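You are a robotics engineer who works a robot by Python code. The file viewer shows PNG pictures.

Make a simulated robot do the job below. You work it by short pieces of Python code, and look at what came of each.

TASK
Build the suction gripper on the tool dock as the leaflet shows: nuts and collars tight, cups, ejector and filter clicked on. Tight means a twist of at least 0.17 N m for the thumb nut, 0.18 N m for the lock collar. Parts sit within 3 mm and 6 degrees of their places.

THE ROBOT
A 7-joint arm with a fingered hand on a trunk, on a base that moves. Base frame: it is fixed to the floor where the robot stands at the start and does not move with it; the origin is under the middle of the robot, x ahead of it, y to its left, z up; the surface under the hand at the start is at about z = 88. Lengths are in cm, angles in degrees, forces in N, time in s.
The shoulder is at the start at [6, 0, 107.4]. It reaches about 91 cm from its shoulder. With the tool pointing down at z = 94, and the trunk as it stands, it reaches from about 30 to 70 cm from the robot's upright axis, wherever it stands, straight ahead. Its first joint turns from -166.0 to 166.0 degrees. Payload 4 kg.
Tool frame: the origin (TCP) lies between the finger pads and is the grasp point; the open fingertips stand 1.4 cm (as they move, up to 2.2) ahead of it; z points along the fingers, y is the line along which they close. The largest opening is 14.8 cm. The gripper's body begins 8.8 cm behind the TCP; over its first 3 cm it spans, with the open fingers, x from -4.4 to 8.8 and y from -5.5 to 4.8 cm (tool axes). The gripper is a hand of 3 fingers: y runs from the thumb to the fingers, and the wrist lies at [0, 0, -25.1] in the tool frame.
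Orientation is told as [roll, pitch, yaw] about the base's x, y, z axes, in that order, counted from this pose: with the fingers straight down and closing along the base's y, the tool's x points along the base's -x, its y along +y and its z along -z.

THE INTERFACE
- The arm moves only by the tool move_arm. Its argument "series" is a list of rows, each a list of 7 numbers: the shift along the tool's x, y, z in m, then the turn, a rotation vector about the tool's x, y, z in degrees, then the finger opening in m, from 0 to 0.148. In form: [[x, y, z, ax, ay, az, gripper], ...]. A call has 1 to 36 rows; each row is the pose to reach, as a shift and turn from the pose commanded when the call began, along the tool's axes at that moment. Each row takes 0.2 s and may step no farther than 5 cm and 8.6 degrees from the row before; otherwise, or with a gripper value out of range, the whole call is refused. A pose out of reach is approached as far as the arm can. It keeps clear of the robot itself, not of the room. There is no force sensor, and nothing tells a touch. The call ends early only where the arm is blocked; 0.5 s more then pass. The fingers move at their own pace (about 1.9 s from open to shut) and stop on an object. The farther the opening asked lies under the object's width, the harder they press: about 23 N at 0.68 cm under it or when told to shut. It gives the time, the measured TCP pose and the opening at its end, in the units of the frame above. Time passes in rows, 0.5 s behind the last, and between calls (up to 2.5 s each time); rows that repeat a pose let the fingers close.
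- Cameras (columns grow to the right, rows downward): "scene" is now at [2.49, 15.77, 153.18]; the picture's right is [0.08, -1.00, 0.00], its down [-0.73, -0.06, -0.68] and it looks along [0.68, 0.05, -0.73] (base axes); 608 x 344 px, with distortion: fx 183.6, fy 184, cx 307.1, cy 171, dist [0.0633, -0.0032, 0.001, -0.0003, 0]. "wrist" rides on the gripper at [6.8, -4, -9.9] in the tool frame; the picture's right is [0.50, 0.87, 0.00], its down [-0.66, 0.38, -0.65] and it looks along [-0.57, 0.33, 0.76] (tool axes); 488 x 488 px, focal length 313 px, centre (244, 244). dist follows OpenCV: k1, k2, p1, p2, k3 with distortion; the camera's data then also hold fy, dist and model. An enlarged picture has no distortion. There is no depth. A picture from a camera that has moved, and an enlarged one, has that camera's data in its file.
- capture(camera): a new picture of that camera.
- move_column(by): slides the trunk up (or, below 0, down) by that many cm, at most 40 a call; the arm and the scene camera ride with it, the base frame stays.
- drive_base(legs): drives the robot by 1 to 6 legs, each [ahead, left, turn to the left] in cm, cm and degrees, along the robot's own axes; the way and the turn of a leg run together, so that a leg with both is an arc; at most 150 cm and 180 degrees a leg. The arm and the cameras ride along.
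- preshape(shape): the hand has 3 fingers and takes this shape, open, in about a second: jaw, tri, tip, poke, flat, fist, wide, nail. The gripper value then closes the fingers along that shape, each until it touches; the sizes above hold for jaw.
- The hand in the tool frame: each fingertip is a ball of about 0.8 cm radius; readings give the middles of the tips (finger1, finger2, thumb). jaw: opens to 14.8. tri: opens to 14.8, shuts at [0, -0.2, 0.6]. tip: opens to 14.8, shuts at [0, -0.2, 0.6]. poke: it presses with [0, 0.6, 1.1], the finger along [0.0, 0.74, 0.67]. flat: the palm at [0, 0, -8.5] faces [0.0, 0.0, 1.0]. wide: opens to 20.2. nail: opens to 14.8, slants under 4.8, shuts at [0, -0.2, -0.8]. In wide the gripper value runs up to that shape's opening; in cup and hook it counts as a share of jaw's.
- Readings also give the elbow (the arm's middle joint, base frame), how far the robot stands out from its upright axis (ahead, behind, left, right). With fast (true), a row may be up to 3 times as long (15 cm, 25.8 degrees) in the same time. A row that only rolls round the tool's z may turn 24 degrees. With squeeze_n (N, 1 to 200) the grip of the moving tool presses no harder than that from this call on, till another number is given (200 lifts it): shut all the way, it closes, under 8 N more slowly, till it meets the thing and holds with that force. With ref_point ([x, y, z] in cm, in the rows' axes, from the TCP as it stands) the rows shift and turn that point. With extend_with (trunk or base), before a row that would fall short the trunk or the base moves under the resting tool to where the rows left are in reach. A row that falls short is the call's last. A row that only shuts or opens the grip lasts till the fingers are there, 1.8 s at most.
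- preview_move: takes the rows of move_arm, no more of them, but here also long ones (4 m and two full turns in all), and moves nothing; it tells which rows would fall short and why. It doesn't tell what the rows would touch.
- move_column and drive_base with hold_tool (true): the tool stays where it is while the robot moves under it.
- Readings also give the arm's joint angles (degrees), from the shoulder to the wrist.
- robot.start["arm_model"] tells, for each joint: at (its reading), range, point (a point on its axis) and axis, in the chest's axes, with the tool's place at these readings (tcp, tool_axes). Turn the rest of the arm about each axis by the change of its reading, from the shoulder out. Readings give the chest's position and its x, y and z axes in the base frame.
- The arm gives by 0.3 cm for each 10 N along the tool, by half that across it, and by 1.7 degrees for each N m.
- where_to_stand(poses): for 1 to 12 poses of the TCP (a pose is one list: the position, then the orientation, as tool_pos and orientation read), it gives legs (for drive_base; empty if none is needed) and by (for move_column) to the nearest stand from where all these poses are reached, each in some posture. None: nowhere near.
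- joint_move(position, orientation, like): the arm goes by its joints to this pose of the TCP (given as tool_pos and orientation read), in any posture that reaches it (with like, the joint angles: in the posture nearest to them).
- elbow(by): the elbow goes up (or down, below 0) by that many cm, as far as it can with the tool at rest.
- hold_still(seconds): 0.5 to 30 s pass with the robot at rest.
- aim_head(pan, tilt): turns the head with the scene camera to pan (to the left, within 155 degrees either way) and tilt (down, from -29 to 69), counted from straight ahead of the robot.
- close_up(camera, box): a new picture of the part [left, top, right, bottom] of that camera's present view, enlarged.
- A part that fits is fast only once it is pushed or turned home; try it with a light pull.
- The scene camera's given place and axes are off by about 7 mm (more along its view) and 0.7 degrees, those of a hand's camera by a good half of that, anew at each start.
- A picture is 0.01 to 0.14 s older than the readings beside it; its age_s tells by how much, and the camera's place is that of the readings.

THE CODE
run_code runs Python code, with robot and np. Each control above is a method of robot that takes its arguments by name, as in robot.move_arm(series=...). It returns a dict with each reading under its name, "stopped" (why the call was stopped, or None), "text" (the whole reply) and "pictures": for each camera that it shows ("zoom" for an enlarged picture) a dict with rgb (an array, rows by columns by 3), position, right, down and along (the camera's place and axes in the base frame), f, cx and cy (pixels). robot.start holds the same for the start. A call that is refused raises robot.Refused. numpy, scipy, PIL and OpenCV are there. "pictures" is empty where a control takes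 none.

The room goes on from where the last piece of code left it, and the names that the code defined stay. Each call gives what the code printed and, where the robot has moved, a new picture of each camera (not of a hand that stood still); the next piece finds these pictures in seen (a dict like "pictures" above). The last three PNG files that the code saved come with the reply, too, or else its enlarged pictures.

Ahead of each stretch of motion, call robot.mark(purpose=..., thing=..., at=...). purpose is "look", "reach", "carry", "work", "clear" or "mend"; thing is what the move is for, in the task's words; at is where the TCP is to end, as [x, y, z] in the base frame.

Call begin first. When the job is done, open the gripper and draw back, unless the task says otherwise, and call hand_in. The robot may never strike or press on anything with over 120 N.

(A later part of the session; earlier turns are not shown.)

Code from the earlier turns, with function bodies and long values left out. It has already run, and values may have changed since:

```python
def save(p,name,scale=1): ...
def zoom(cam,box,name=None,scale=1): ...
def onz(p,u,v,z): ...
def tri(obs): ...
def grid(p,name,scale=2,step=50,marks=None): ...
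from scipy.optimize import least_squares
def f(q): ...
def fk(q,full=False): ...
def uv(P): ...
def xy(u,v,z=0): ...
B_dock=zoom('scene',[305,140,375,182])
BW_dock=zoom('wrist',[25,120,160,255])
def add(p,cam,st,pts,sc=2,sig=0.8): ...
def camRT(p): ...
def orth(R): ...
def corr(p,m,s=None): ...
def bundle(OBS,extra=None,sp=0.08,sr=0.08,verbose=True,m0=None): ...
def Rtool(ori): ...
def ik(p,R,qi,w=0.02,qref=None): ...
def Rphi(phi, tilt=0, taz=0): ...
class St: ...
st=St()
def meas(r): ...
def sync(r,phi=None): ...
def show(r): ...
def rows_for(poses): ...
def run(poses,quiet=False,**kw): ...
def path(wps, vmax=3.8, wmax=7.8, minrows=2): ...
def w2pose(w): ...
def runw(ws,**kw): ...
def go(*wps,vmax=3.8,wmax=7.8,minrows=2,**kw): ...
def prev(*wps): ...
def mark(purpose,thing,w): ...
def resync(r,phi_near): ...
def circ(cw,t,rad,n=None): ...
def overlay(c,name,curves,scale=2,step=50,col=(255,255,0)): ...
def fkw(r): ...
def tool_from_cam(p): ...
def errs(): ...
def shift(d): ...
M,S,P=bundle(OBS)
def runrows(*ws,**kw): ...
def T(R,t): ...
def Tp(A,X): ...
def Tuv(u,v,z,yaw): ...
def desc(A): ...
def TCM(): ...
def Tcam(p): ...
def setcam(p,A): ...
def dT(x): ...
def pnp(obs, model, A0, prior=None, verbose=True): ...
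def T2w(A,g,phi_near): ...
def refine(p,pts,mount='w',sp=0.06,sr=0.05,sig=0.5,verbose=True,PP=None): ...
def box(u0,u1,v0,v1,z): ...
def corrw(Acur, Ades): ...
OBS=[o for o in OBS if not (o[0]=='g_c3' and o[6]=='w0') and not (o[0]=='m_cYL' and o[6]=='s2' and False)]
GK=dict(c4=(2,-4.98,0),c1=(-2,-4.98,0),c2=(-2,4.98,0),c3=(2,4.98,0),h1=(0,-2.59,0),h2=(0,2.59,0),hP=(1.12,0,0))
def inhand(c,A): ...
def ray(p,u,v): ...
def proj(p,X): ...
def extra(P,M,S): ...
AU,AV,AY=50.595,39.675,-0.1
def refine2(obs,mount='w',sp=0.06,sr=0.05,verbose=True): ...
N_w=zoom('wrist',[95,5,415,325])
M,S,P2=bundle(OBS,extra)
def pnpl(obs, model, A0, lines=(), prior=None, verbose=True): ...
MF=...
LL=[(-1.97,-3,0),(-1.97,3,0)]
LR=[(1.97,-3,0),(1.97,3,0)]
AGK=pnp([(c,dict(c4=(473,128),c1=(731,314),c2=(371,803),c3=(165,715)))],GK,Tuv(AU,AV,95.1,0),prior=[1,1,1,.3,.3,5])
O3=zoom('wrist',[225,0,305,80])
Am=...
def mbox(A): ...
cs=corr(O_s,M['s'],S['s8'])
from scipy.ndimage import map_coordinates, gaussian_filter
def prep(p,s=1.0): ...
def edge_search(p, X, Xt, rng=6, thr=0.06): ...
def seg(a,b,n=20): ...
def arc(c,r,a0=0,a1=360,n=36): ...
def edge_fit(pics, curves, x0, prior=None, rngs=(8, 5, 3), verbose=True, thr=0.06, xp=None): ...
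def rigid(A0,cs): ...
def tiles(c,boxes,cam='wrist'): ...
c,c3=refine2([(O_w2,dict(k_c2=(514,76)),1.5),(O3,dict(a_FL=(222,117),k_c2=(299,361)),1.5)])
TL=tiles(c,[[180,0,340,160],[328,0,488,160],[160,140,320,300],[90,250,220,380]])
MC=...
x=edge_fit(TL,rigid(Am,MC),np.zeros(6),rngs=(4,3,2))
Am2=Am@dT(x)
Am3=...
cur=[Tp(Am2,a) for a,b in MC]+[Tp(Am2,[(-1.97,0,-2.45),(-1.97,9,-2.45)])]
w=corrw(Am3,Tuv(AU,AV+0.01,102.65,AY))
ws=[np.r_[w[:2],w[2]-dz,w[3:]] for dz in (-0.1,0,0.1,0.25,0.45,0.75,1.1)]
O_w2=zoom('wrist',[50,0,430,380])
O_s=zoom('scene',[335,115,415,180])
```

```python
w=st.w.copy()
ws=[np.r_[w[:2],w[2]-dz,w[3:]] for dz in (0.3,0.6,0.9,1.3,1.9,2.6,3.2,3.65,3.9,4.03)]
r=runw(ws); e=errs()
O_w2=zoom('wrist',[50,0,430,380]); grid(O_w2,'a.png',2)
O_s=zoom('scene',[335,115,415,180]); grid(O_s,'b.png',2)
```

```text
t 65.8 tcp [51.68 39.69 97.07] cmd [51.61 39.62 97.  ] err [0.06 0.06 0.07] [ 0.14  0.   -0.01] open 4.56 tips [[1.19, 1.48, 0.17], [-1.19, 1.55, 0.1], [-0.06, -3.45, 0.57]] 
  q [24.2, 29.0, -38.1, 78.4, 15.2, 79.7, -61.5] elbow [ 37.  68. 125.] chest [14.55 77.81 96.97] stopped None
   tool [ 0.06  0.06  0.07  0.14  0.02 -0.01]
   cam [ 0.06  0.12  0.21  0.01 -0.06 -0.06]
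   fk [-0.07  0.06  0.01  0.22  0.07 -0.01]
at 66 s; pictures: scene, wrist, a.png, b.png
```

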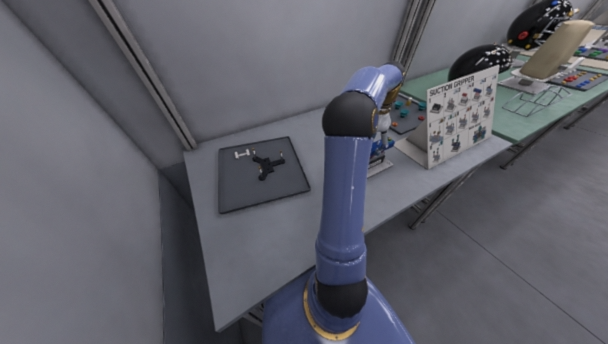

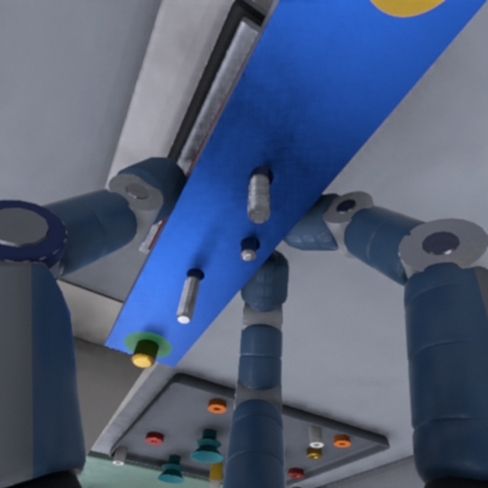

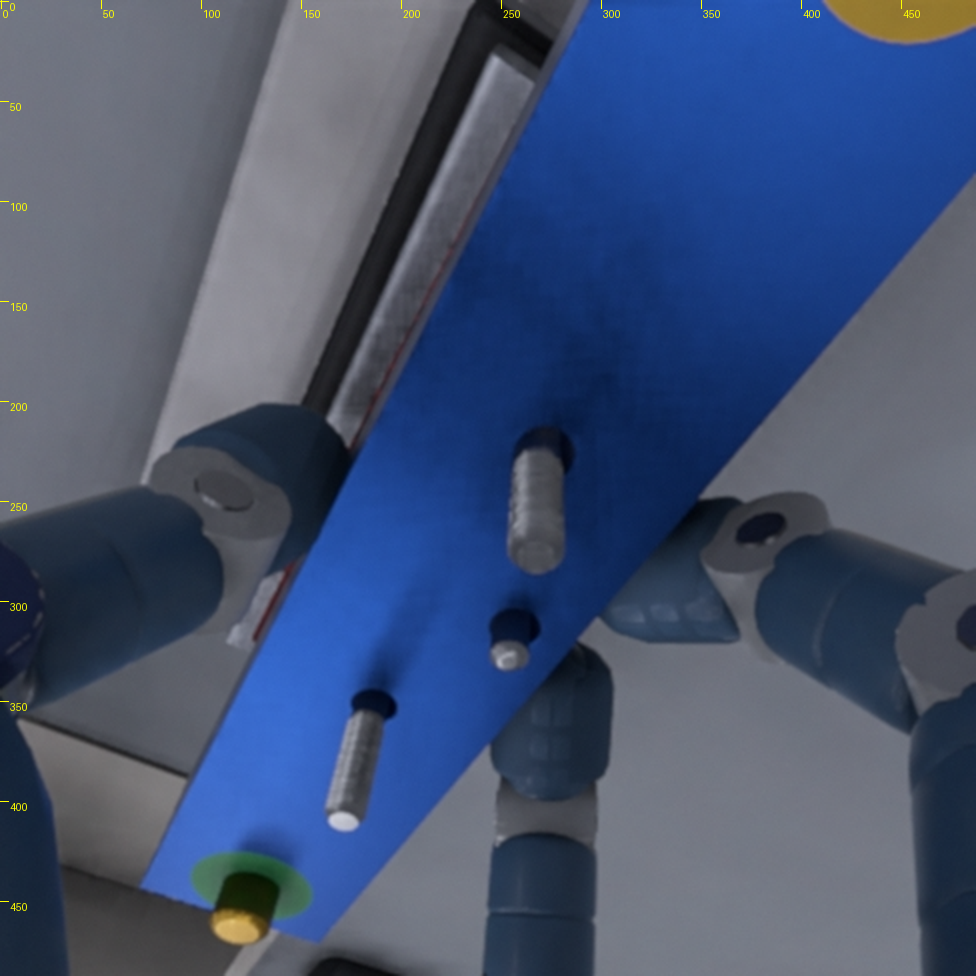

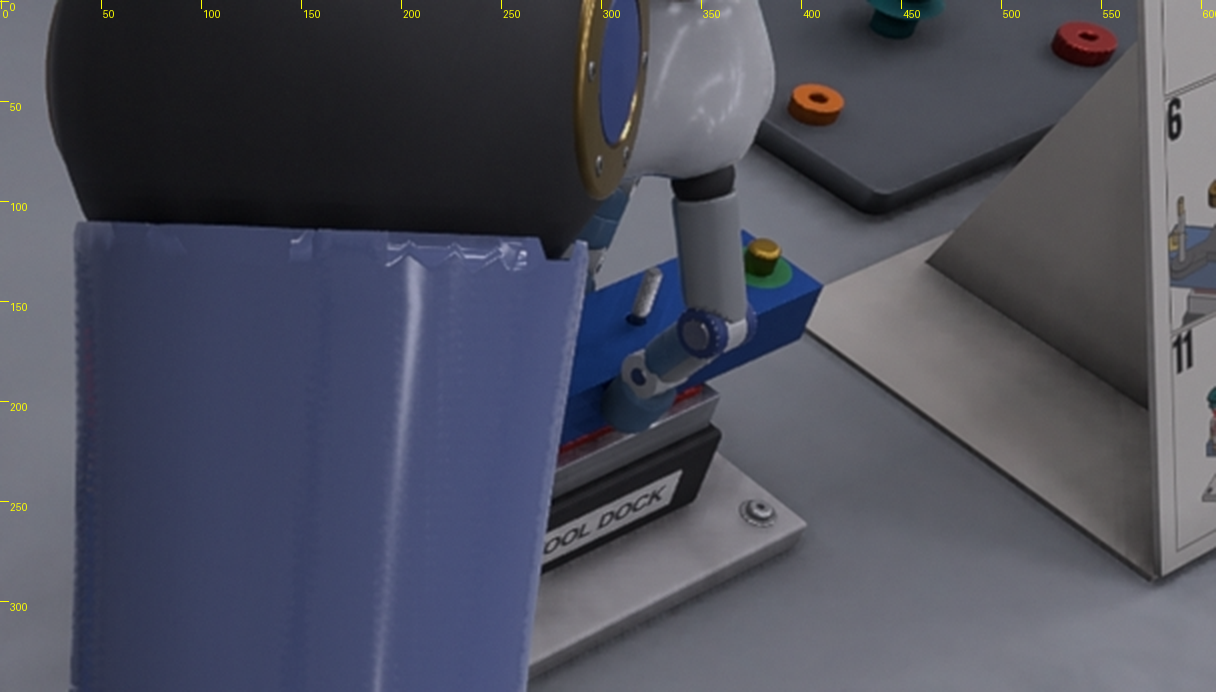

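```python
fc=(P['f_tA']+P['f_tB']+P['f_tC'])/3; print(uv(fc),[ (np.linalg.norm(P[n]-fc).round(2),np.degrees(np.arctan2(*uv(P[n]-fc)[1::-1])).round(1)) for n in ('f_tA','f_tB','f_tC')])
Q_s=zoom('scene',[240,143,300,185])
w=st.w.copy(); mark('clear','manifold',(w[0],w[1],101.5)); w[4]=7.5
w2=w.copy(); w2[2]+=1.0; w3=w.copy(); w3[2]+=3.0; w3[5:]*=0.5
r=runw([w,w,w2,w3],quiet=True)
Q_w=zoom('wrist',[50,0,430,380]); grid(Q_w,'b.png',2)
mark('reach','cup frame',(70.42,76.25,94.1))
r=go((52,40.5,102.6,-91,8.5),(56,48,103,-98,13),(68.5,73,100,-124,14.8),(70.42,76.25,97.0,-127.4,14.8)); e=errs()
Q_w2=zoom('wrist',[0,0,488,488]); grid(Q_w2,'a.png',2)
Q_d=zoom('scene',[330,130,410,185]); grid(Q_d,'c.png',2)
```

```text
[70.39737129 76.2375654  94.85394522] [(np.float64(6.56), np.float64(22.5)), (np.float64(6.59), np.float64(-97.4)), (np.float64(6.59), np.float64(142.3))]
t 71.2 tcp [70.31 76.45 96.89] cmd [70.42 76.25 97.  ] err [-0.11  0.2  -0.11] [-0.07  0.07  0.15] open 14.79 tips [[7.07, 4.11, 0.59], [-7.02, 4.13, 0.57], [-0.02, -7.99, 0.63]] 
  q [-21.5, 28.2, -33.9, 78.5, 15.5, 78.2, 24.7] elbow [ 39.  82. 125.] chest [14.57 77.8  96.94] stopped None
   tool [-0.11  0.2  -0.11 -0.08  0.06  0.15]
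   cam [-0.04  0.16 -0.1  -0.06  0.11  0.13]
   fk [-0.13  0.22 -0.19 -0.07  0.27  0.07]
at 71 s; pictures: scene, wrist, b.png, a.png, c.png
```

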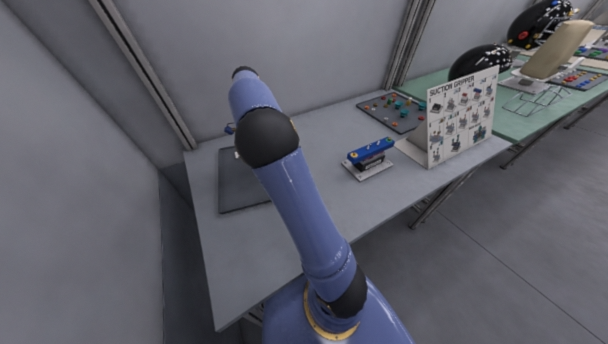

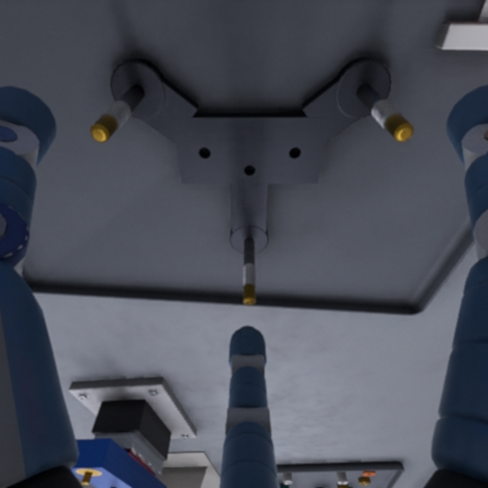

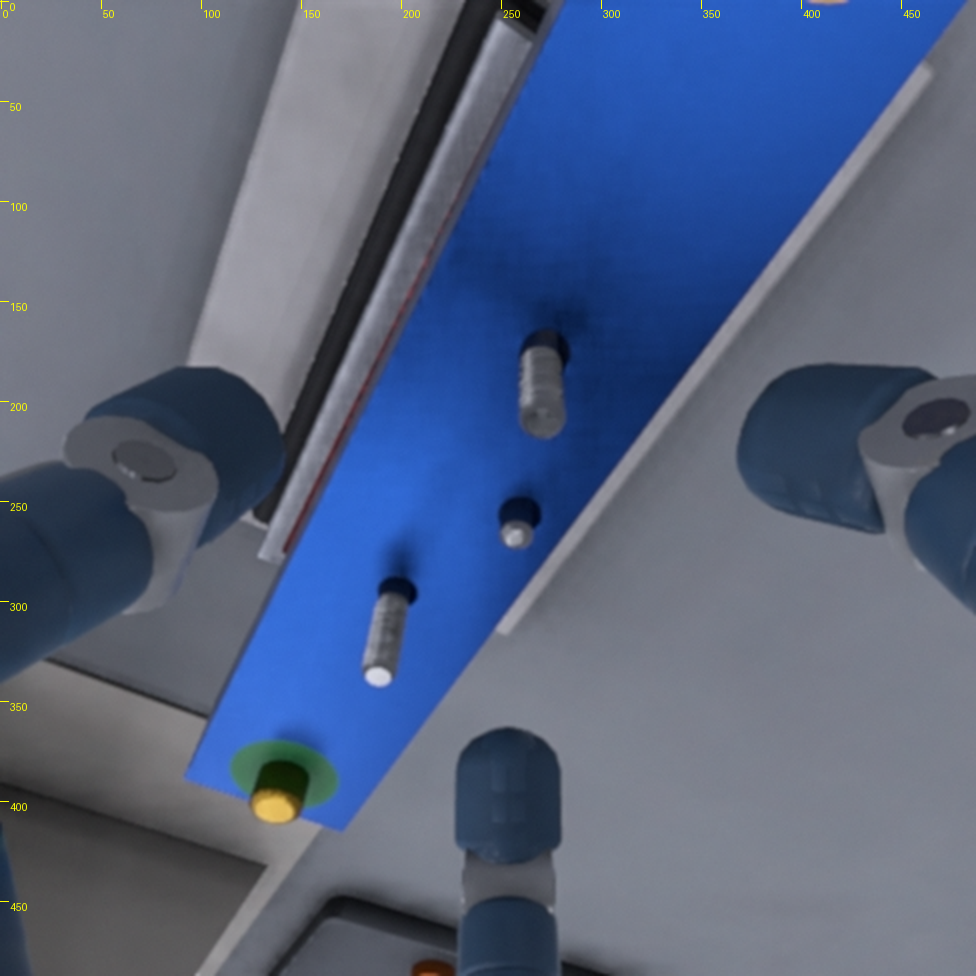

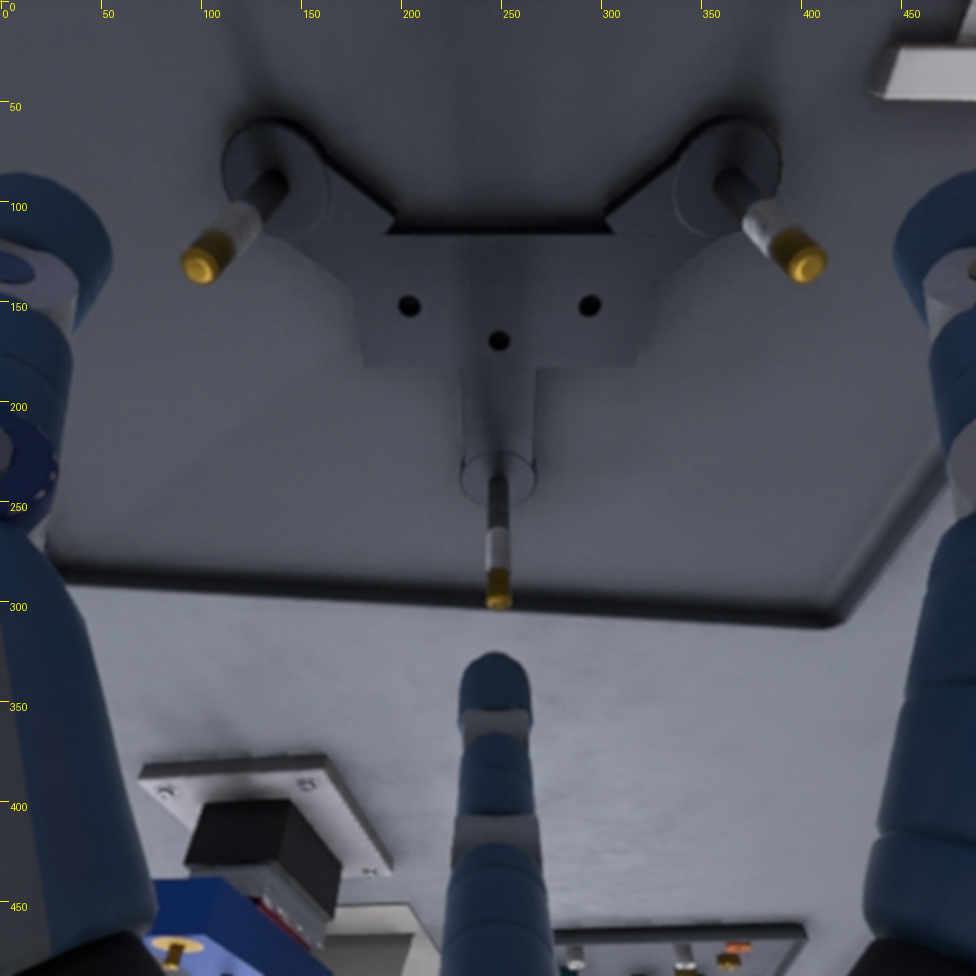

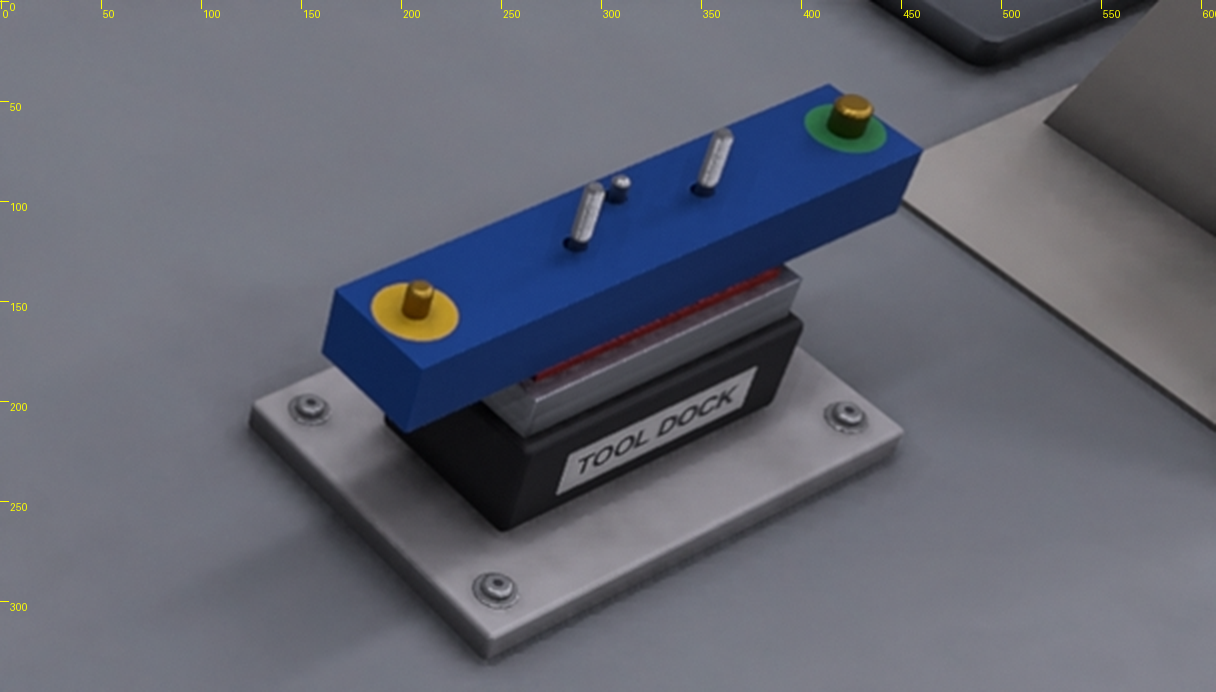

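```python
add(Q_w2,'w','w12',dict(f_tC=(200,265),f_tA=(807,264),f_tB=(498,602),f_h2=(409,306),f_h1=(590,306),f_hP=(499,340),d_sFL=(166,794),d_sBL=(307,786),d_sBR=(370,873)))
M,S,P2=bundle(OBS,extra); P.update(P2); print(S['w12'].round(2))
fc=(P['f_tA']+P['f_tB']+P['f_tC'])/3; print(uv(fc),[ (np.linalg.norm(P[n]-fc).round(2),np.degrees(np.arctan2(*uv(P[n]-fc)[1::-1])).round(1)) for n in ('f_tA','f_tB','f_tC')])
c=corr(Q_w2,M['w'],S['w12']); Tt=Tcam(c)@np.linalg.inv(TCM()); print('tool',T2w(Tt,0,-127).round(2))
A=Tuv(*uv(fc)[:2],89.36,-97.5)
for n in P:
    if n[0]=='f': print(n,Tp(np.linalg.inv(A),P[n]).round(2))
# finger slant from the early scene view
cb=corr(B_dock,M['s'],S['s2']); T0=Tcam(corr(BW_dock,M['w'],S['w2']))@np.linalg.inv(TCM())
dr=T0[:3,:3]@np.array([-.866,.5,0]); nrm=np.cross(dr,T0[:3,2]); nrm*=np.sign(nrm@(cb['position']-T0[:3,3]))
for nm,(X,Y),off in [('pip',(600,38),.9),('dip',(518,158),.8),('tipc',(497,208),0)]:
    o,d=ray(cb,X/2-.5,Y/2-.5); t=((T0[:3,3]+nrm*off-o)@nrm)/(d@nrm); q=o+t*d-T0[:3,3]; print(nm,(q@dr).round(2),(q@T0[:3,2]).round(2))
```

```text
rms 0.44 []
{'s': [-0.11, 0.27, -0.62, 0.09, 0.12, -0.16], 'w': [-0.11, -0.03, 0.5, 0.06, -0.36, -0.02]}
[ 0.    0.06  0.07 -0.06  0.06 -0.05]
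[70.40518573 76.24282067 94.86227644] [(np.float64(6.59), np.float64(22.7)), (np.float64(6.61), np.float64(-97.4)), (np.float64(6.59), np.float64(142.5))]
tool [ 7.0360e+01  7.6460e+01  9.6980e+01 -1.2732e+02  0.0000e+00 -1.5000e-01
 -1.2000e-01]
f_tA [-3.31  5.7   5.48]
f_tB [6.61 0.01 5.52]
f_tC [-3.3  -5.71  5.51]
f_h1 [-0.03  2.6   0.06]
f_hP [1.08 0.02 0.04]
f_h2 [-0.01 -2.59  0.03]
pip 6.68 -4.92
dip 7.85 -1.69
tipc 8.39 0.34
at 71 s; pictures: none, as the robot has not moved
```

```python
u,v,ph=70.44,76.14,-127.5
r=runrows((u,v,96.5,ph,14.8),(u,v,95.5,ph,14.8),(u,v,94.7,ph,14.8),(u,v,94.3,ph,14.8),(u,v,94.3,ph,14.8),(u,v,94.3,ph,12.2),(u,v,94.3,ph,12.2),(u,v,94.3,ph,12.2),squeeze_n=8); e=errs()
Q_w3=zoom('wrist',[0,0,488,488]); grid(Q_w3,'a.png',2)
```

```text
t 73.4 tcp [70.4  76.07 94.33] cmd [70.44 76.14 94.3 ] err [-0.04 -0.07  0.03] [-0.14  0.01  0.25] open 14.07 tips [[6.59, 3.78, 0.71], [-6.52, 3.73, 0.74], [0.02, -7.59, 0.67]] 
  q [-21.2, 29.0, -33.4, 81.9, 15.9, 74.0, 23.8] elbow [ 39.  83. 125.] chest [14.57 77.81 96.94] stopped None
   tool [-0.04 -0.07  0.03 -0.14 -0.02  0.25]
   cam [-0.   -0.06  0.09 -0.19  0.08  0.18]
   fk [-0.11 -0.02 -0.05 -0.19  0.16  0.23]
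at 73 s; pictures: scene, wrist, a.png
```

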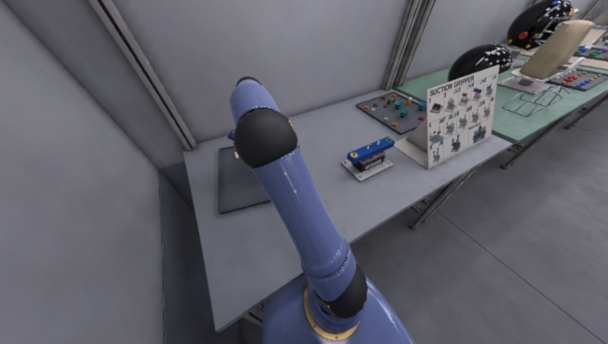

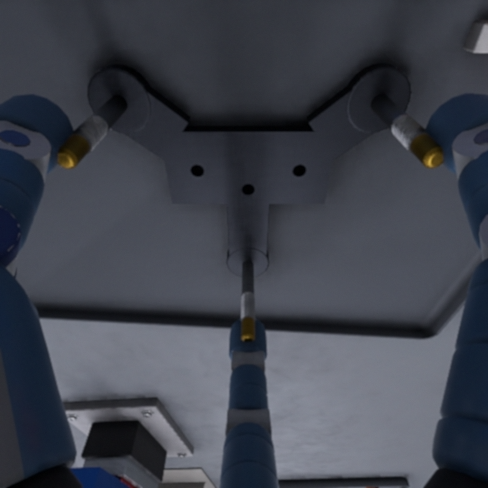

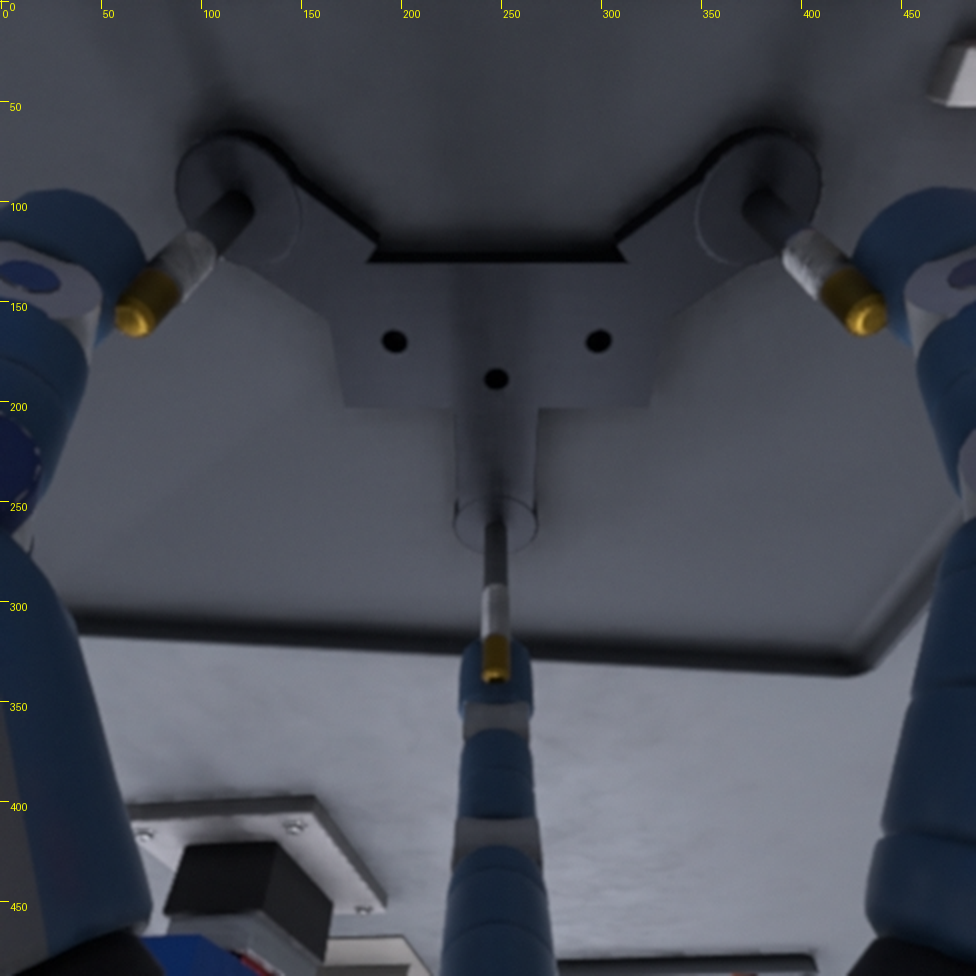

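```python
FR=dict(tA=(-3.3,5.71,5.46),tB=(6.6,0,5.46),tC=(-3.3,-5.71,5.46),h1=(0,2.595,0),h2=(0,-2.595,0),hP=(1.11,0,0))
c=corr(Q_w3,M['w'])
Af=pnpl([(c,dict(tC=(133,321),tA=(867,319),tB=(496,678),h2=(394,342),h1=(598,341),hP=(496,379)))],FR,Tuv(70.4,76.24,89.4,-97.4)); print(desc(Af))
Hf=inhand(c,Af)
w=T2w(Tuv(AU,AV,101.2,AY)@np.linalg.inv(Hf),12.2,-30); print(w.round(2))
mark('carry','cup frame',(w[0],w[1],103.2))
r=runrows((u,v,94.7,ph,12.2),(u,v,95.5,ph,12.2),(u,v,96.6,ph,12.2))
Q=robot.capture(camera='wrist')['pictures']['wrist']
d=np.abs(Q['rgb'][140:200,170:330].astype(int)-st.pic['rgb'][140:200,170:330]).mean(); print(d); grid(Q,'b.png',2)
if r['opening']>13.7:
    r=go((69,73.5,101,-120,12.2),(62,60,106.5,-80,12.2),(52.5,43.5,107.6,-36,12.2),(w[0],w[1]+0.2,106.9,w[3],12.2,w[5],w[6]),w,vmax=3.0,wmax=6.5); e=errs()
    Q_w4=zoom('wrist',[0,0,488,488]); grid(Q_w4,'a.png',2)
```

```text
pnp res [-0.4, -0.1, 0.4, -0.1, 0.1, -1.5, 0.3, 0.5, -0.2, 0.8, -0.1, 0.7]
pos [70.41  76.029 89.371] yaw -97.27 zaxis tilt(u,v) [ 0.07 -0.19]
[ 5.0530e+01  3.9690e+01  1.0622e+02 -3.0160e+01  1.2200e+01  3.8000e-01
  5.0000e-02]
t 74.5 tcp [70.4  76.26 96.46] cmd [70.44 76.14 96.6 ] err [-0.04  0.12 -0.14] [0.   0.   0.35] open 14.07 tips [[6.59, 3.78, 0.71], [-6.52, 3.73, 0.74], [0.02, -7.59, 0.67]] 
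  q [-21.1, 28.0, -33.5, 79.1, 15.4, 77.5, 24.5] elbow [ 39.  83. 125.] chest [14.59 77.81 96.94] stopped None
1.5507638888888888
t 78.4 tcp [ 50.56  40.06 106.14] cmd [ 50.53  39.69 106.22] err [ 0.03  0.37 -0.08] [ 0.07 -0.19  0.21] open 14.05 tips [[6.59, 3.78, 0.71], [-6.56, 3.7, 0.7], [0.02, -7.59, 0.67]] 
  q [31.7, 24.1, -31.4, 66.7, 12.9, 92.2, -120.5] elbow [ 34.  68. 126.] chest [14.58 77.79 96.92] stopped None
   tool [ 0.03  0.37 -0.08  0.1  -0.17  0.21]
   cam [-0.04  0.14  0.09  0.23 -0.19  0.01]
   fk [-0.08  0.16 -0.02  0.14 -0.22  0.19]
at 78 s; pictures: scene, wrist, b.png, a.png
```

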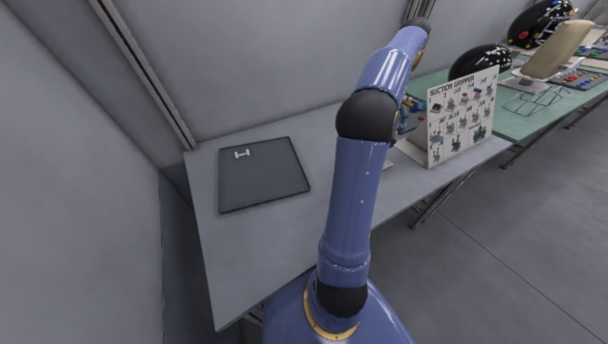

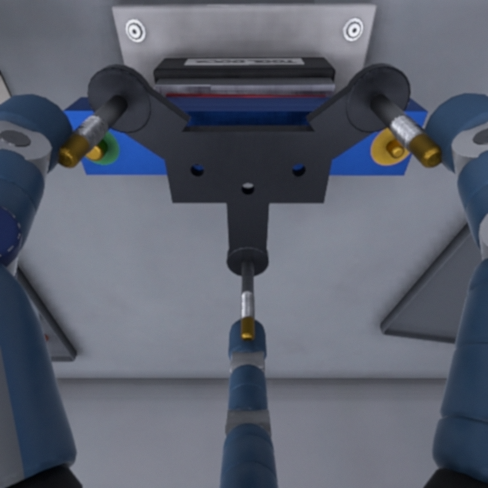

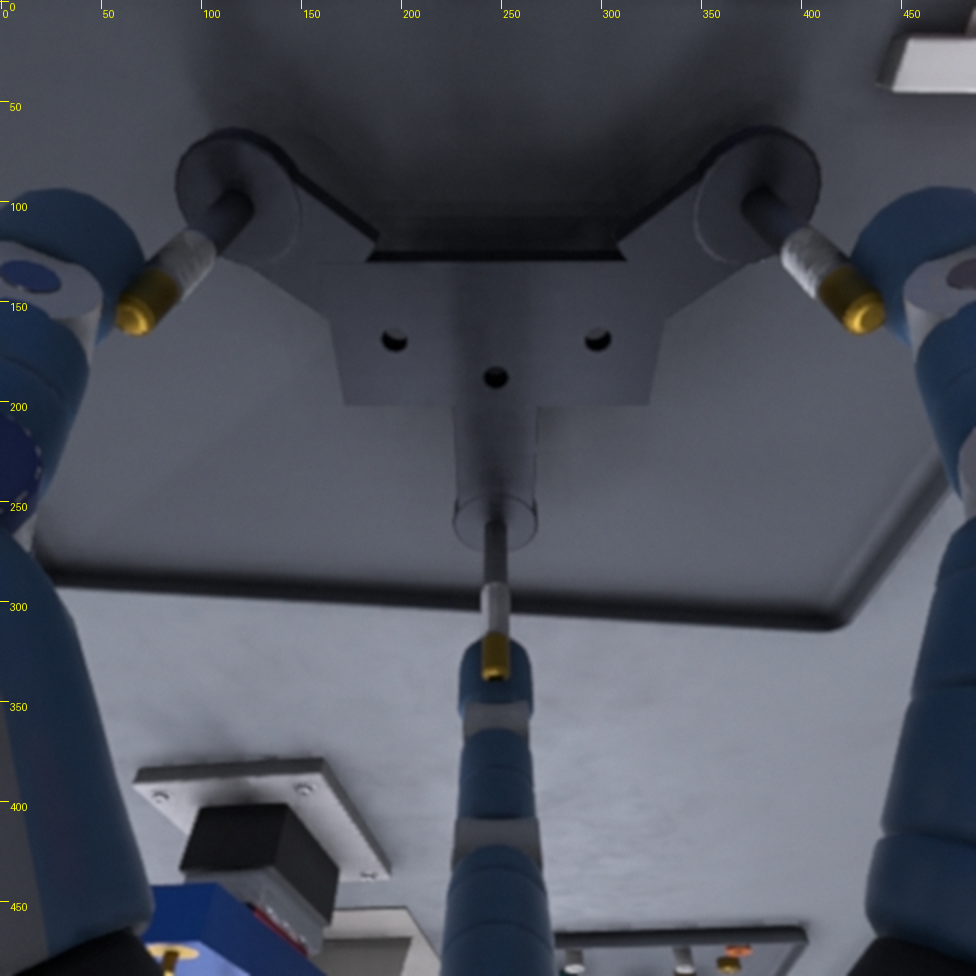

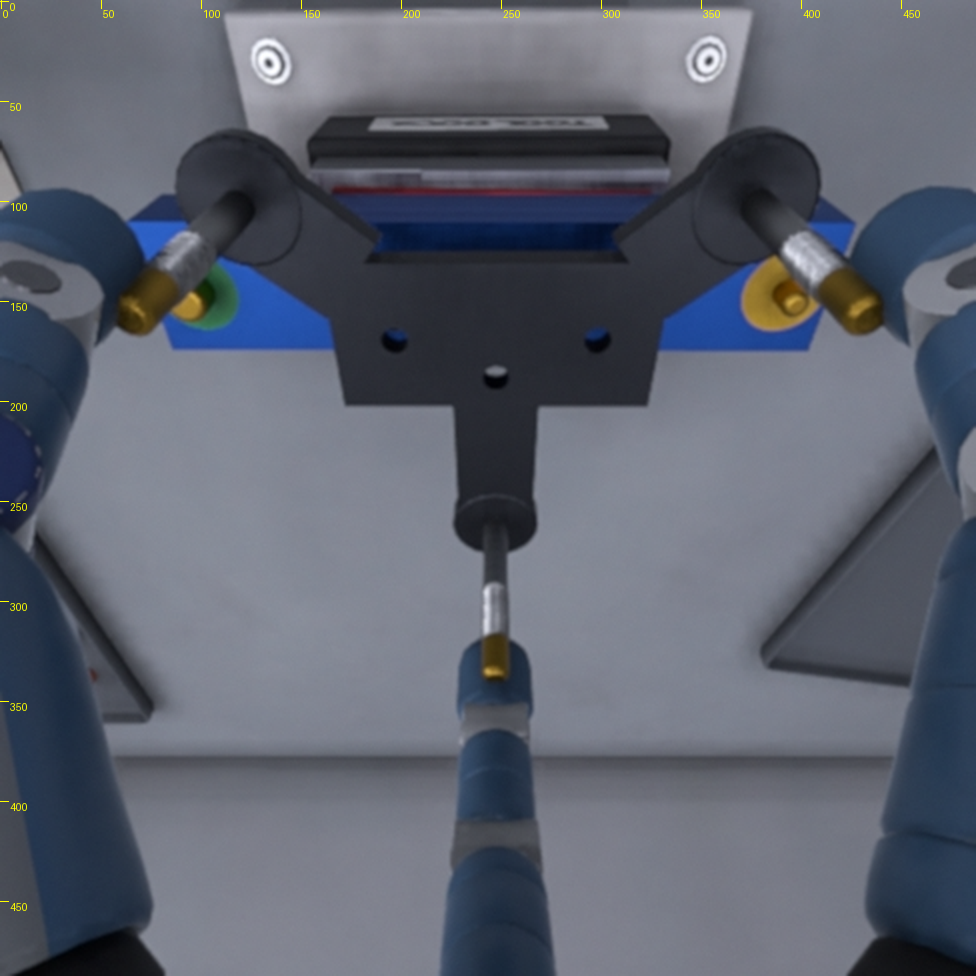

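```python
R1=zoom('wrist',[60,0,250,190]); R2=zoom('wrist',[250,0,440,190]); R3=zoom('wrist',[160,110,340,290])
grid(R1,'a.png',2); grid(R2,'b.png',2); grid(R3,'c.png',2)
```

```text
at 78 s; pictures: a.png, b.png, c.png
```

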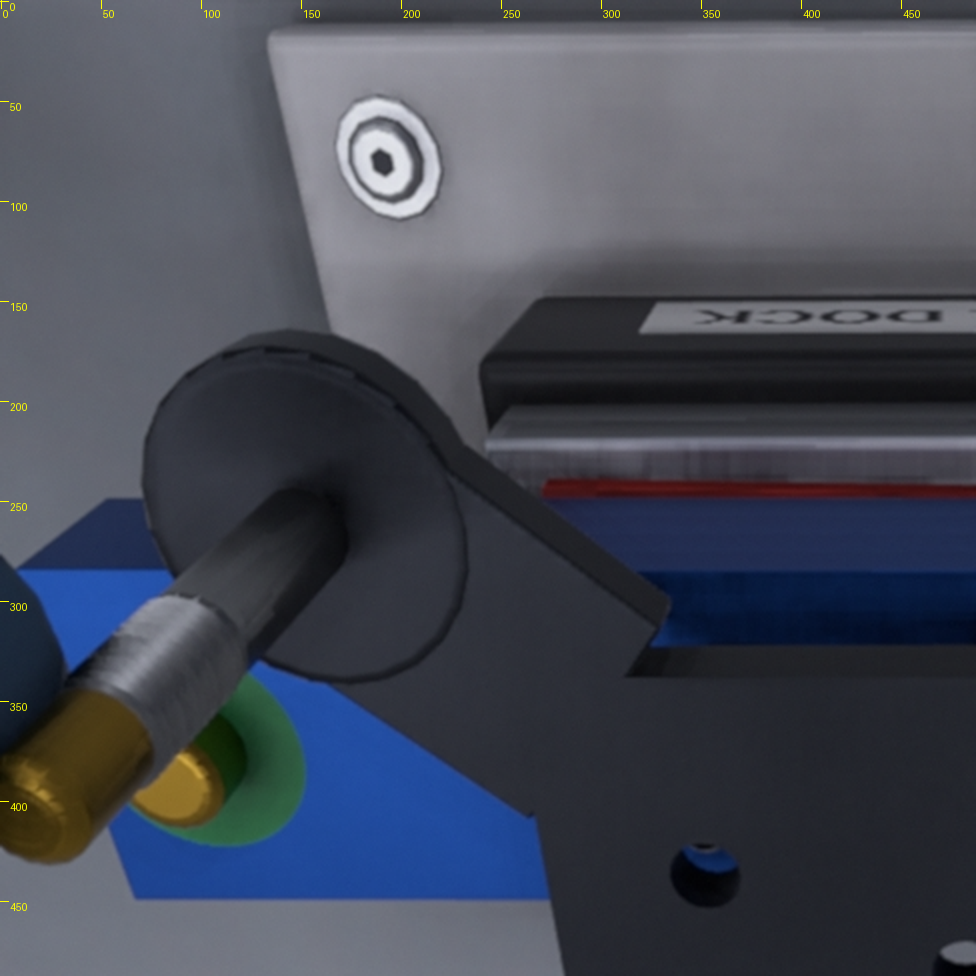

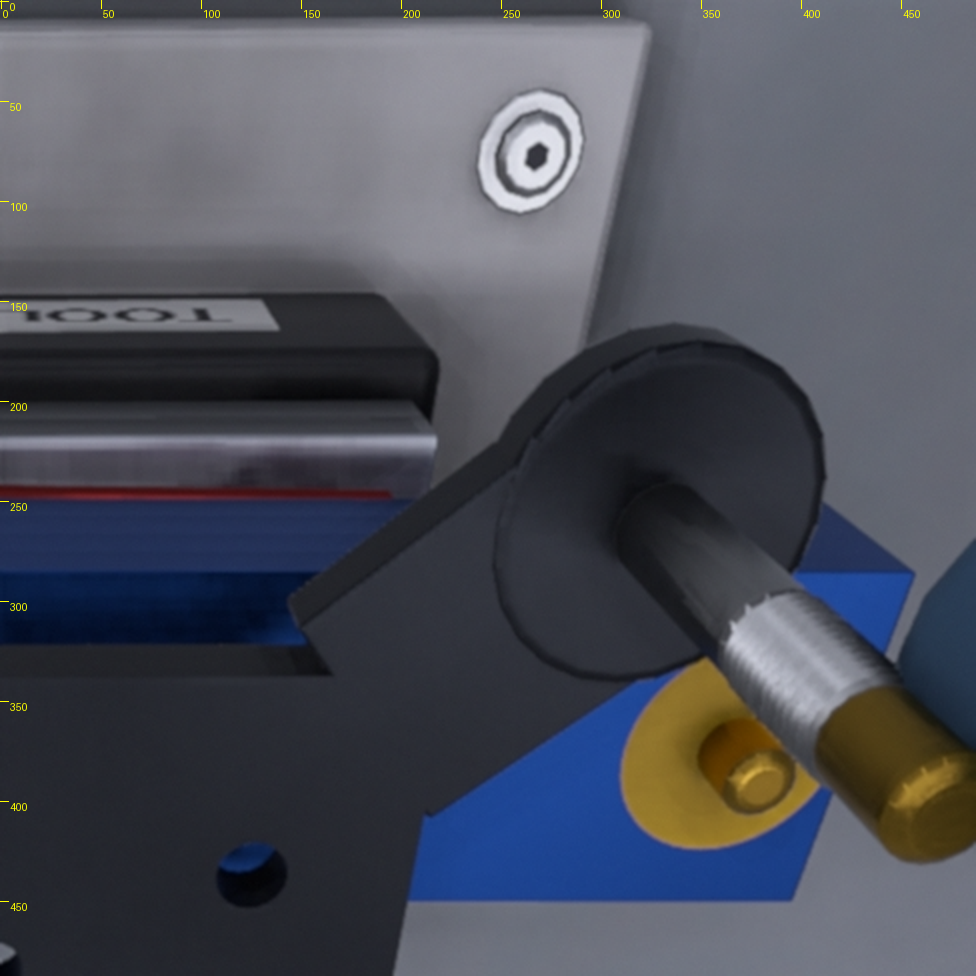

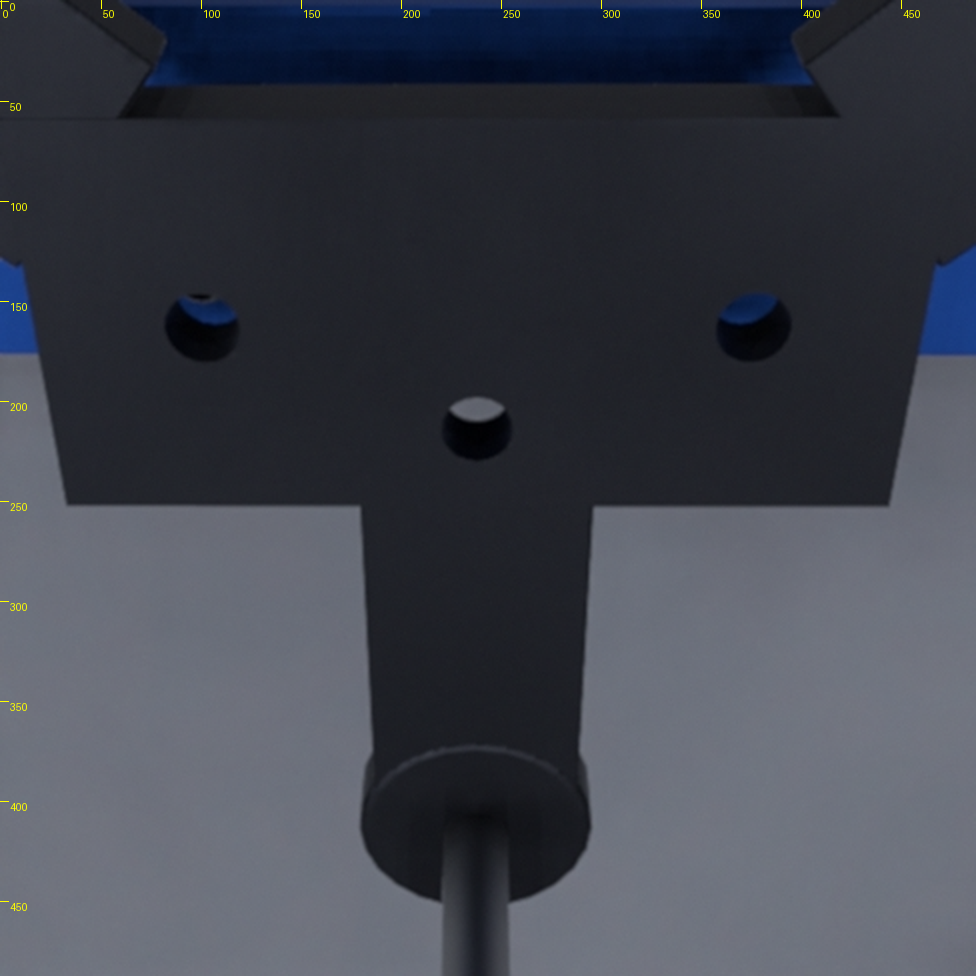

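```python
add(R1,'w','w13',dict(d_sFR=(382,162),b_cGR=(135,899),c_FR=(485,439),d_lTR=(639,333),d_lBR=(656,302)))
add(R2,'w','w13',dict(d_sFL=(537,156),b_cYL=(914,573),b_cYR=(792,901),c_FL=(437,437),d_lTL=(279,330),d_lBL=(262,299),b_nY=(758,783)))
add(Q_d,'s','s9',dict(d_sBL=(310,402),d_sFL=(498,583),d_sFR=(849,409),d_lTL=(568,454),d_lBL=(556,494),d_lTR=(757,366),d_lBR=(743,404),b_cYL=(423,371),b_cYR=(336,290),b_cGL=(922,150),b_cGR=(828,84),b_nY=(422,286),b_nG=(854,104),c_tL=(596,186),c_tP=(621,180),c_tR=(724,131),c_FL=(536,401),c_FR=(802,278)))
add(Q_w,'w','w11',dict(b_cGL=(184,775),b_cGR=(343,832),b_nG=(275,807),c_tL=(542,420),c_tP=(515,537),c_tR=(377,677),c_FR=(258,557),c_FL=(498,21)))
def extra2(P,M,S):
    r=extra(P,M,S)
    r+= [(P['c_tL'][2]-P['a_tL'][2])/.02,(P['c_tR'][2]-P['a_tR'][2])/.02,(P['c_tP'][2]-P['a_tP'][2])/.02,(P['c_FL'][2]-P['a_FL'][2])/.02,(P['c_FR'][2]-P['a_FR'][2])/.02,(np.linalg.norm(P['c_tL']-P['c_tR'])-5.19)/.02]
    r+= list(((P['c_tL']+P['c_tR']-P['c_FL']-P['c_FR'])-(P['a_tL']+P['a_tR']-P['a_FL']-P['a_FR']))/0.05)
    for a in ('cYR','cGL','cGR'): r.append((P['b_'+a][2]-P['b_cYL'][2])/0.02)
    return r
M,S,P2=bundle(OBS,extra2); P.update(P2); print(S['w13'].round(2),S['w11'].round(2))
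for n in sorted(P):
    if n[0] in 'bc' or n[:3] in('a_t','a_F','d_s'): print(n,uv(P[n]).round(2))
c0,c1,c2,c3=[corr(p,M['w'],S['w13']) for p in (Q_w4,R1,R2,R3)]
Af=pnpl([(c0,dict(tC=(136,319),tA=(862,317),tB=(496,675))),(c3,dict(h2=(202,328),h1=(754,327),hP=(477,428)))],FR,Tuv(AU,AV,101.2,0)); print(desc(Af))
```

```text
rms 0.45 []
{'s': [-0.11, 0.24, -0.6, 0.07, 0.12, -0.15], 'w': [-0.12, -0.04, 0.52, 0.07, -0.36, -0.05]}
[-0.04  0.01 -0.07 -0.04  0.02  0.09] [-0.02 -0.03 -0.02  0.01  0.02 -0.02]
a_FL [48.14 45.25 94.74]
a_FR [48.15 34.1  94.74]
a_tL [50.61 42.27 99.97]
a_tP [51.68 39.69 98.47]
a_tR [ 50.61  37.1  100.  ]
b_cGL [48.61 29.64 97.71]
b_cGR [52.61 29.52 97.71]
b_cYL [48.75 49.87 97.71]
b_cYR [52.7  49.86 97.71]
b_nG [50.6  30.99 98.71]
b_nY [50.7  48.44 98.7 ]
c_FL [48.13 45.24 94.73]
c_FR [48.12 34.12 94.74]
c_tL [50.58 42.29 99.97]
c_tP [51.67 39.71 98.47]
c_tR [ 50.58  37.09 100.01]
d_sBL [55.15 47.24 89.72]
d_sBR [55.15 32.06 89.68]
d_sFL [45.96 47.25 89.72]
d_sFR [45.95 32.07 89.76]
d_sp [50.54 43.95 94.26]
  pnp res [-0.9, -0.1, 0.9, -0.1, -0.1, -1.9, 1.0, 0.1, -1.1, 0.0, 0.1, 0.6]
pos [ 50.529  39.842 101.086] yaw 0.17 zaxis tilt(u,v) [-0.04 -0.48]
at 78 s; pictures: none, as the robot has not moved
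```

```python
AU,AV,AY=50.585,39.69,0.0
w=corrw(Af,Tuv(AU,AV+0.02,100.9,AY)); print(w.round(2),(w-st.w).round(2))
ws=[np.r_[w[:2],w[2]-dz,w[3:]] for dz in (-0.1,0,0.1,0.25,0.45,0.75,1.1)]
r=runw(ws); e=errs()
R3=zoom('wrist',[130,60,370,300]); grid(R3,'a.png',2)
```

```text
[ 50.59  39.6  106.03 -30.32  12.2    0.34  -0.43] [ 0.06 -0.09 -0.19 -0.17  0.   -0.04 -0.48]
t 80.1 tcp [ 50.66  39.76 104.87] cmd [ 50.59  39.6  104.93] err [ 0.07  0.16 -0.06] [0.15 0.02 0.27] open 14.05 tips [[6.53, 3.72, 0.72], [-6.56, 3.7, 0.7], [0.02, -7.59, 0.67]] 
  q [31.1, 24.1, -31.3, 69.3, 12.4, 89.4, -120.3] elbow [ 34.  68. 127.] chest [14.57 77.8  96.92] stopped None
   tool [ 0.07  0.16 -0.06  0.14  0.04  0.27]
   cam [ 0.05  0.01 -0.01  0.16  0.11  0.27]
   fk [-0.01  0.09 -0.17  0.18  0.02  0.27]
at 80 s; pictures: scene, wrist, a.png
```

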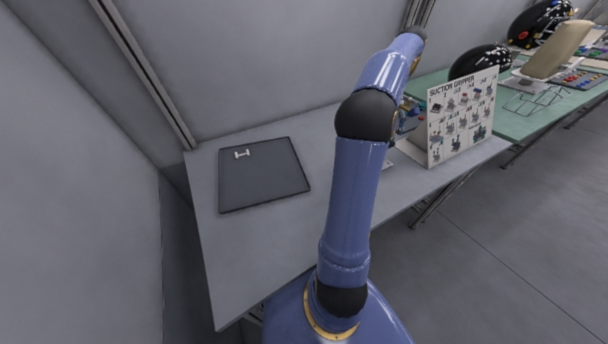

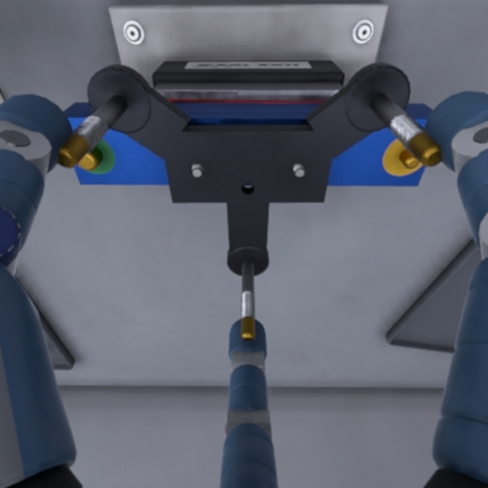

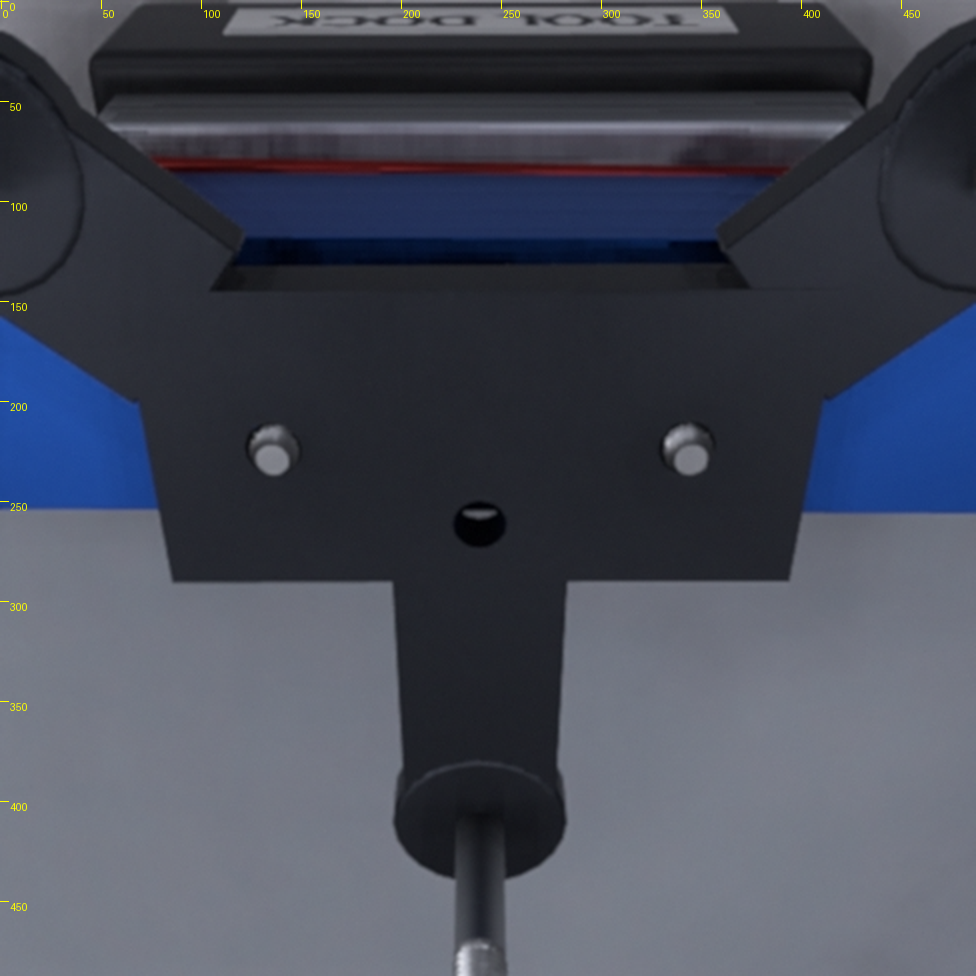

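```python
w=st.w.copy()
ws=[np.r_[w[:2],w[2]-dz,w[3:]] for dz in (0.3,0.6,0.9,1.2,1.45,1.58)]
r=runw(ws)
w=st.w.copy(); mark('clear','cup frame',(w[0],w[1],107)); w[4]=14.8
ws=[w,w]+[np.r_[w[:2],w[2]+dz,w[3:]] for dz in (0.7,2.0,3.2)]
r=runw(ws); e=errs()
R4=zoom('wrist',[0,0,488,488]); grid(R4,'a.png',2)
R5=zoom('wrist',[150,70,350,270]); grid(R5,'b.png',2)
```

```text
t 81.5 tcp [ 50.58  39.68 103.55] cmd [ 50.59  39.6  103.35] err [-0.01  0.08  0.2 ] [0.15 0.02 0.27] open 14.05 tips [[6.53, 3.72, 0.72], [-6.48, 3.8, 0.68], [0.02, -7.59, 0.67]] 
  q [30.9, 23.9, -31.1, 72.0, 12.2, 86.9, -120.5] elbow [ 34.  68. 126.] chest [14.55 77.81 96.93] stopped None
t 83.6 tcp [ 50.7   39.7  106.31] cmd [ 50.59  39.6  106.55] err [ 0.11  0.1  -0.24] [0.15 0.02 0.27] open 14.71 tips [[7.11, 4.11, 0.6], [-7.1, 4.04, 0.59], [-0.02, -8.18, 0.61]] 
  q [31.9, 24.3, -30.8, 66.1, 12.3, 92.2, -120.0] elbow [ 34.  67. 127.] chest [14.57 77.8  96.92] stopped None
   tool [ 0.11  0.1  -0.24  0.14  0.04  0.27]
   cam [ 0.01  0.08 -0.21  0.1   0.    0.24]
   fk [ 0.02  0.12 -0.24  0.11  0.02  0.31]
at 84 s; pictures: scene, wrist, a.png, b.png
```

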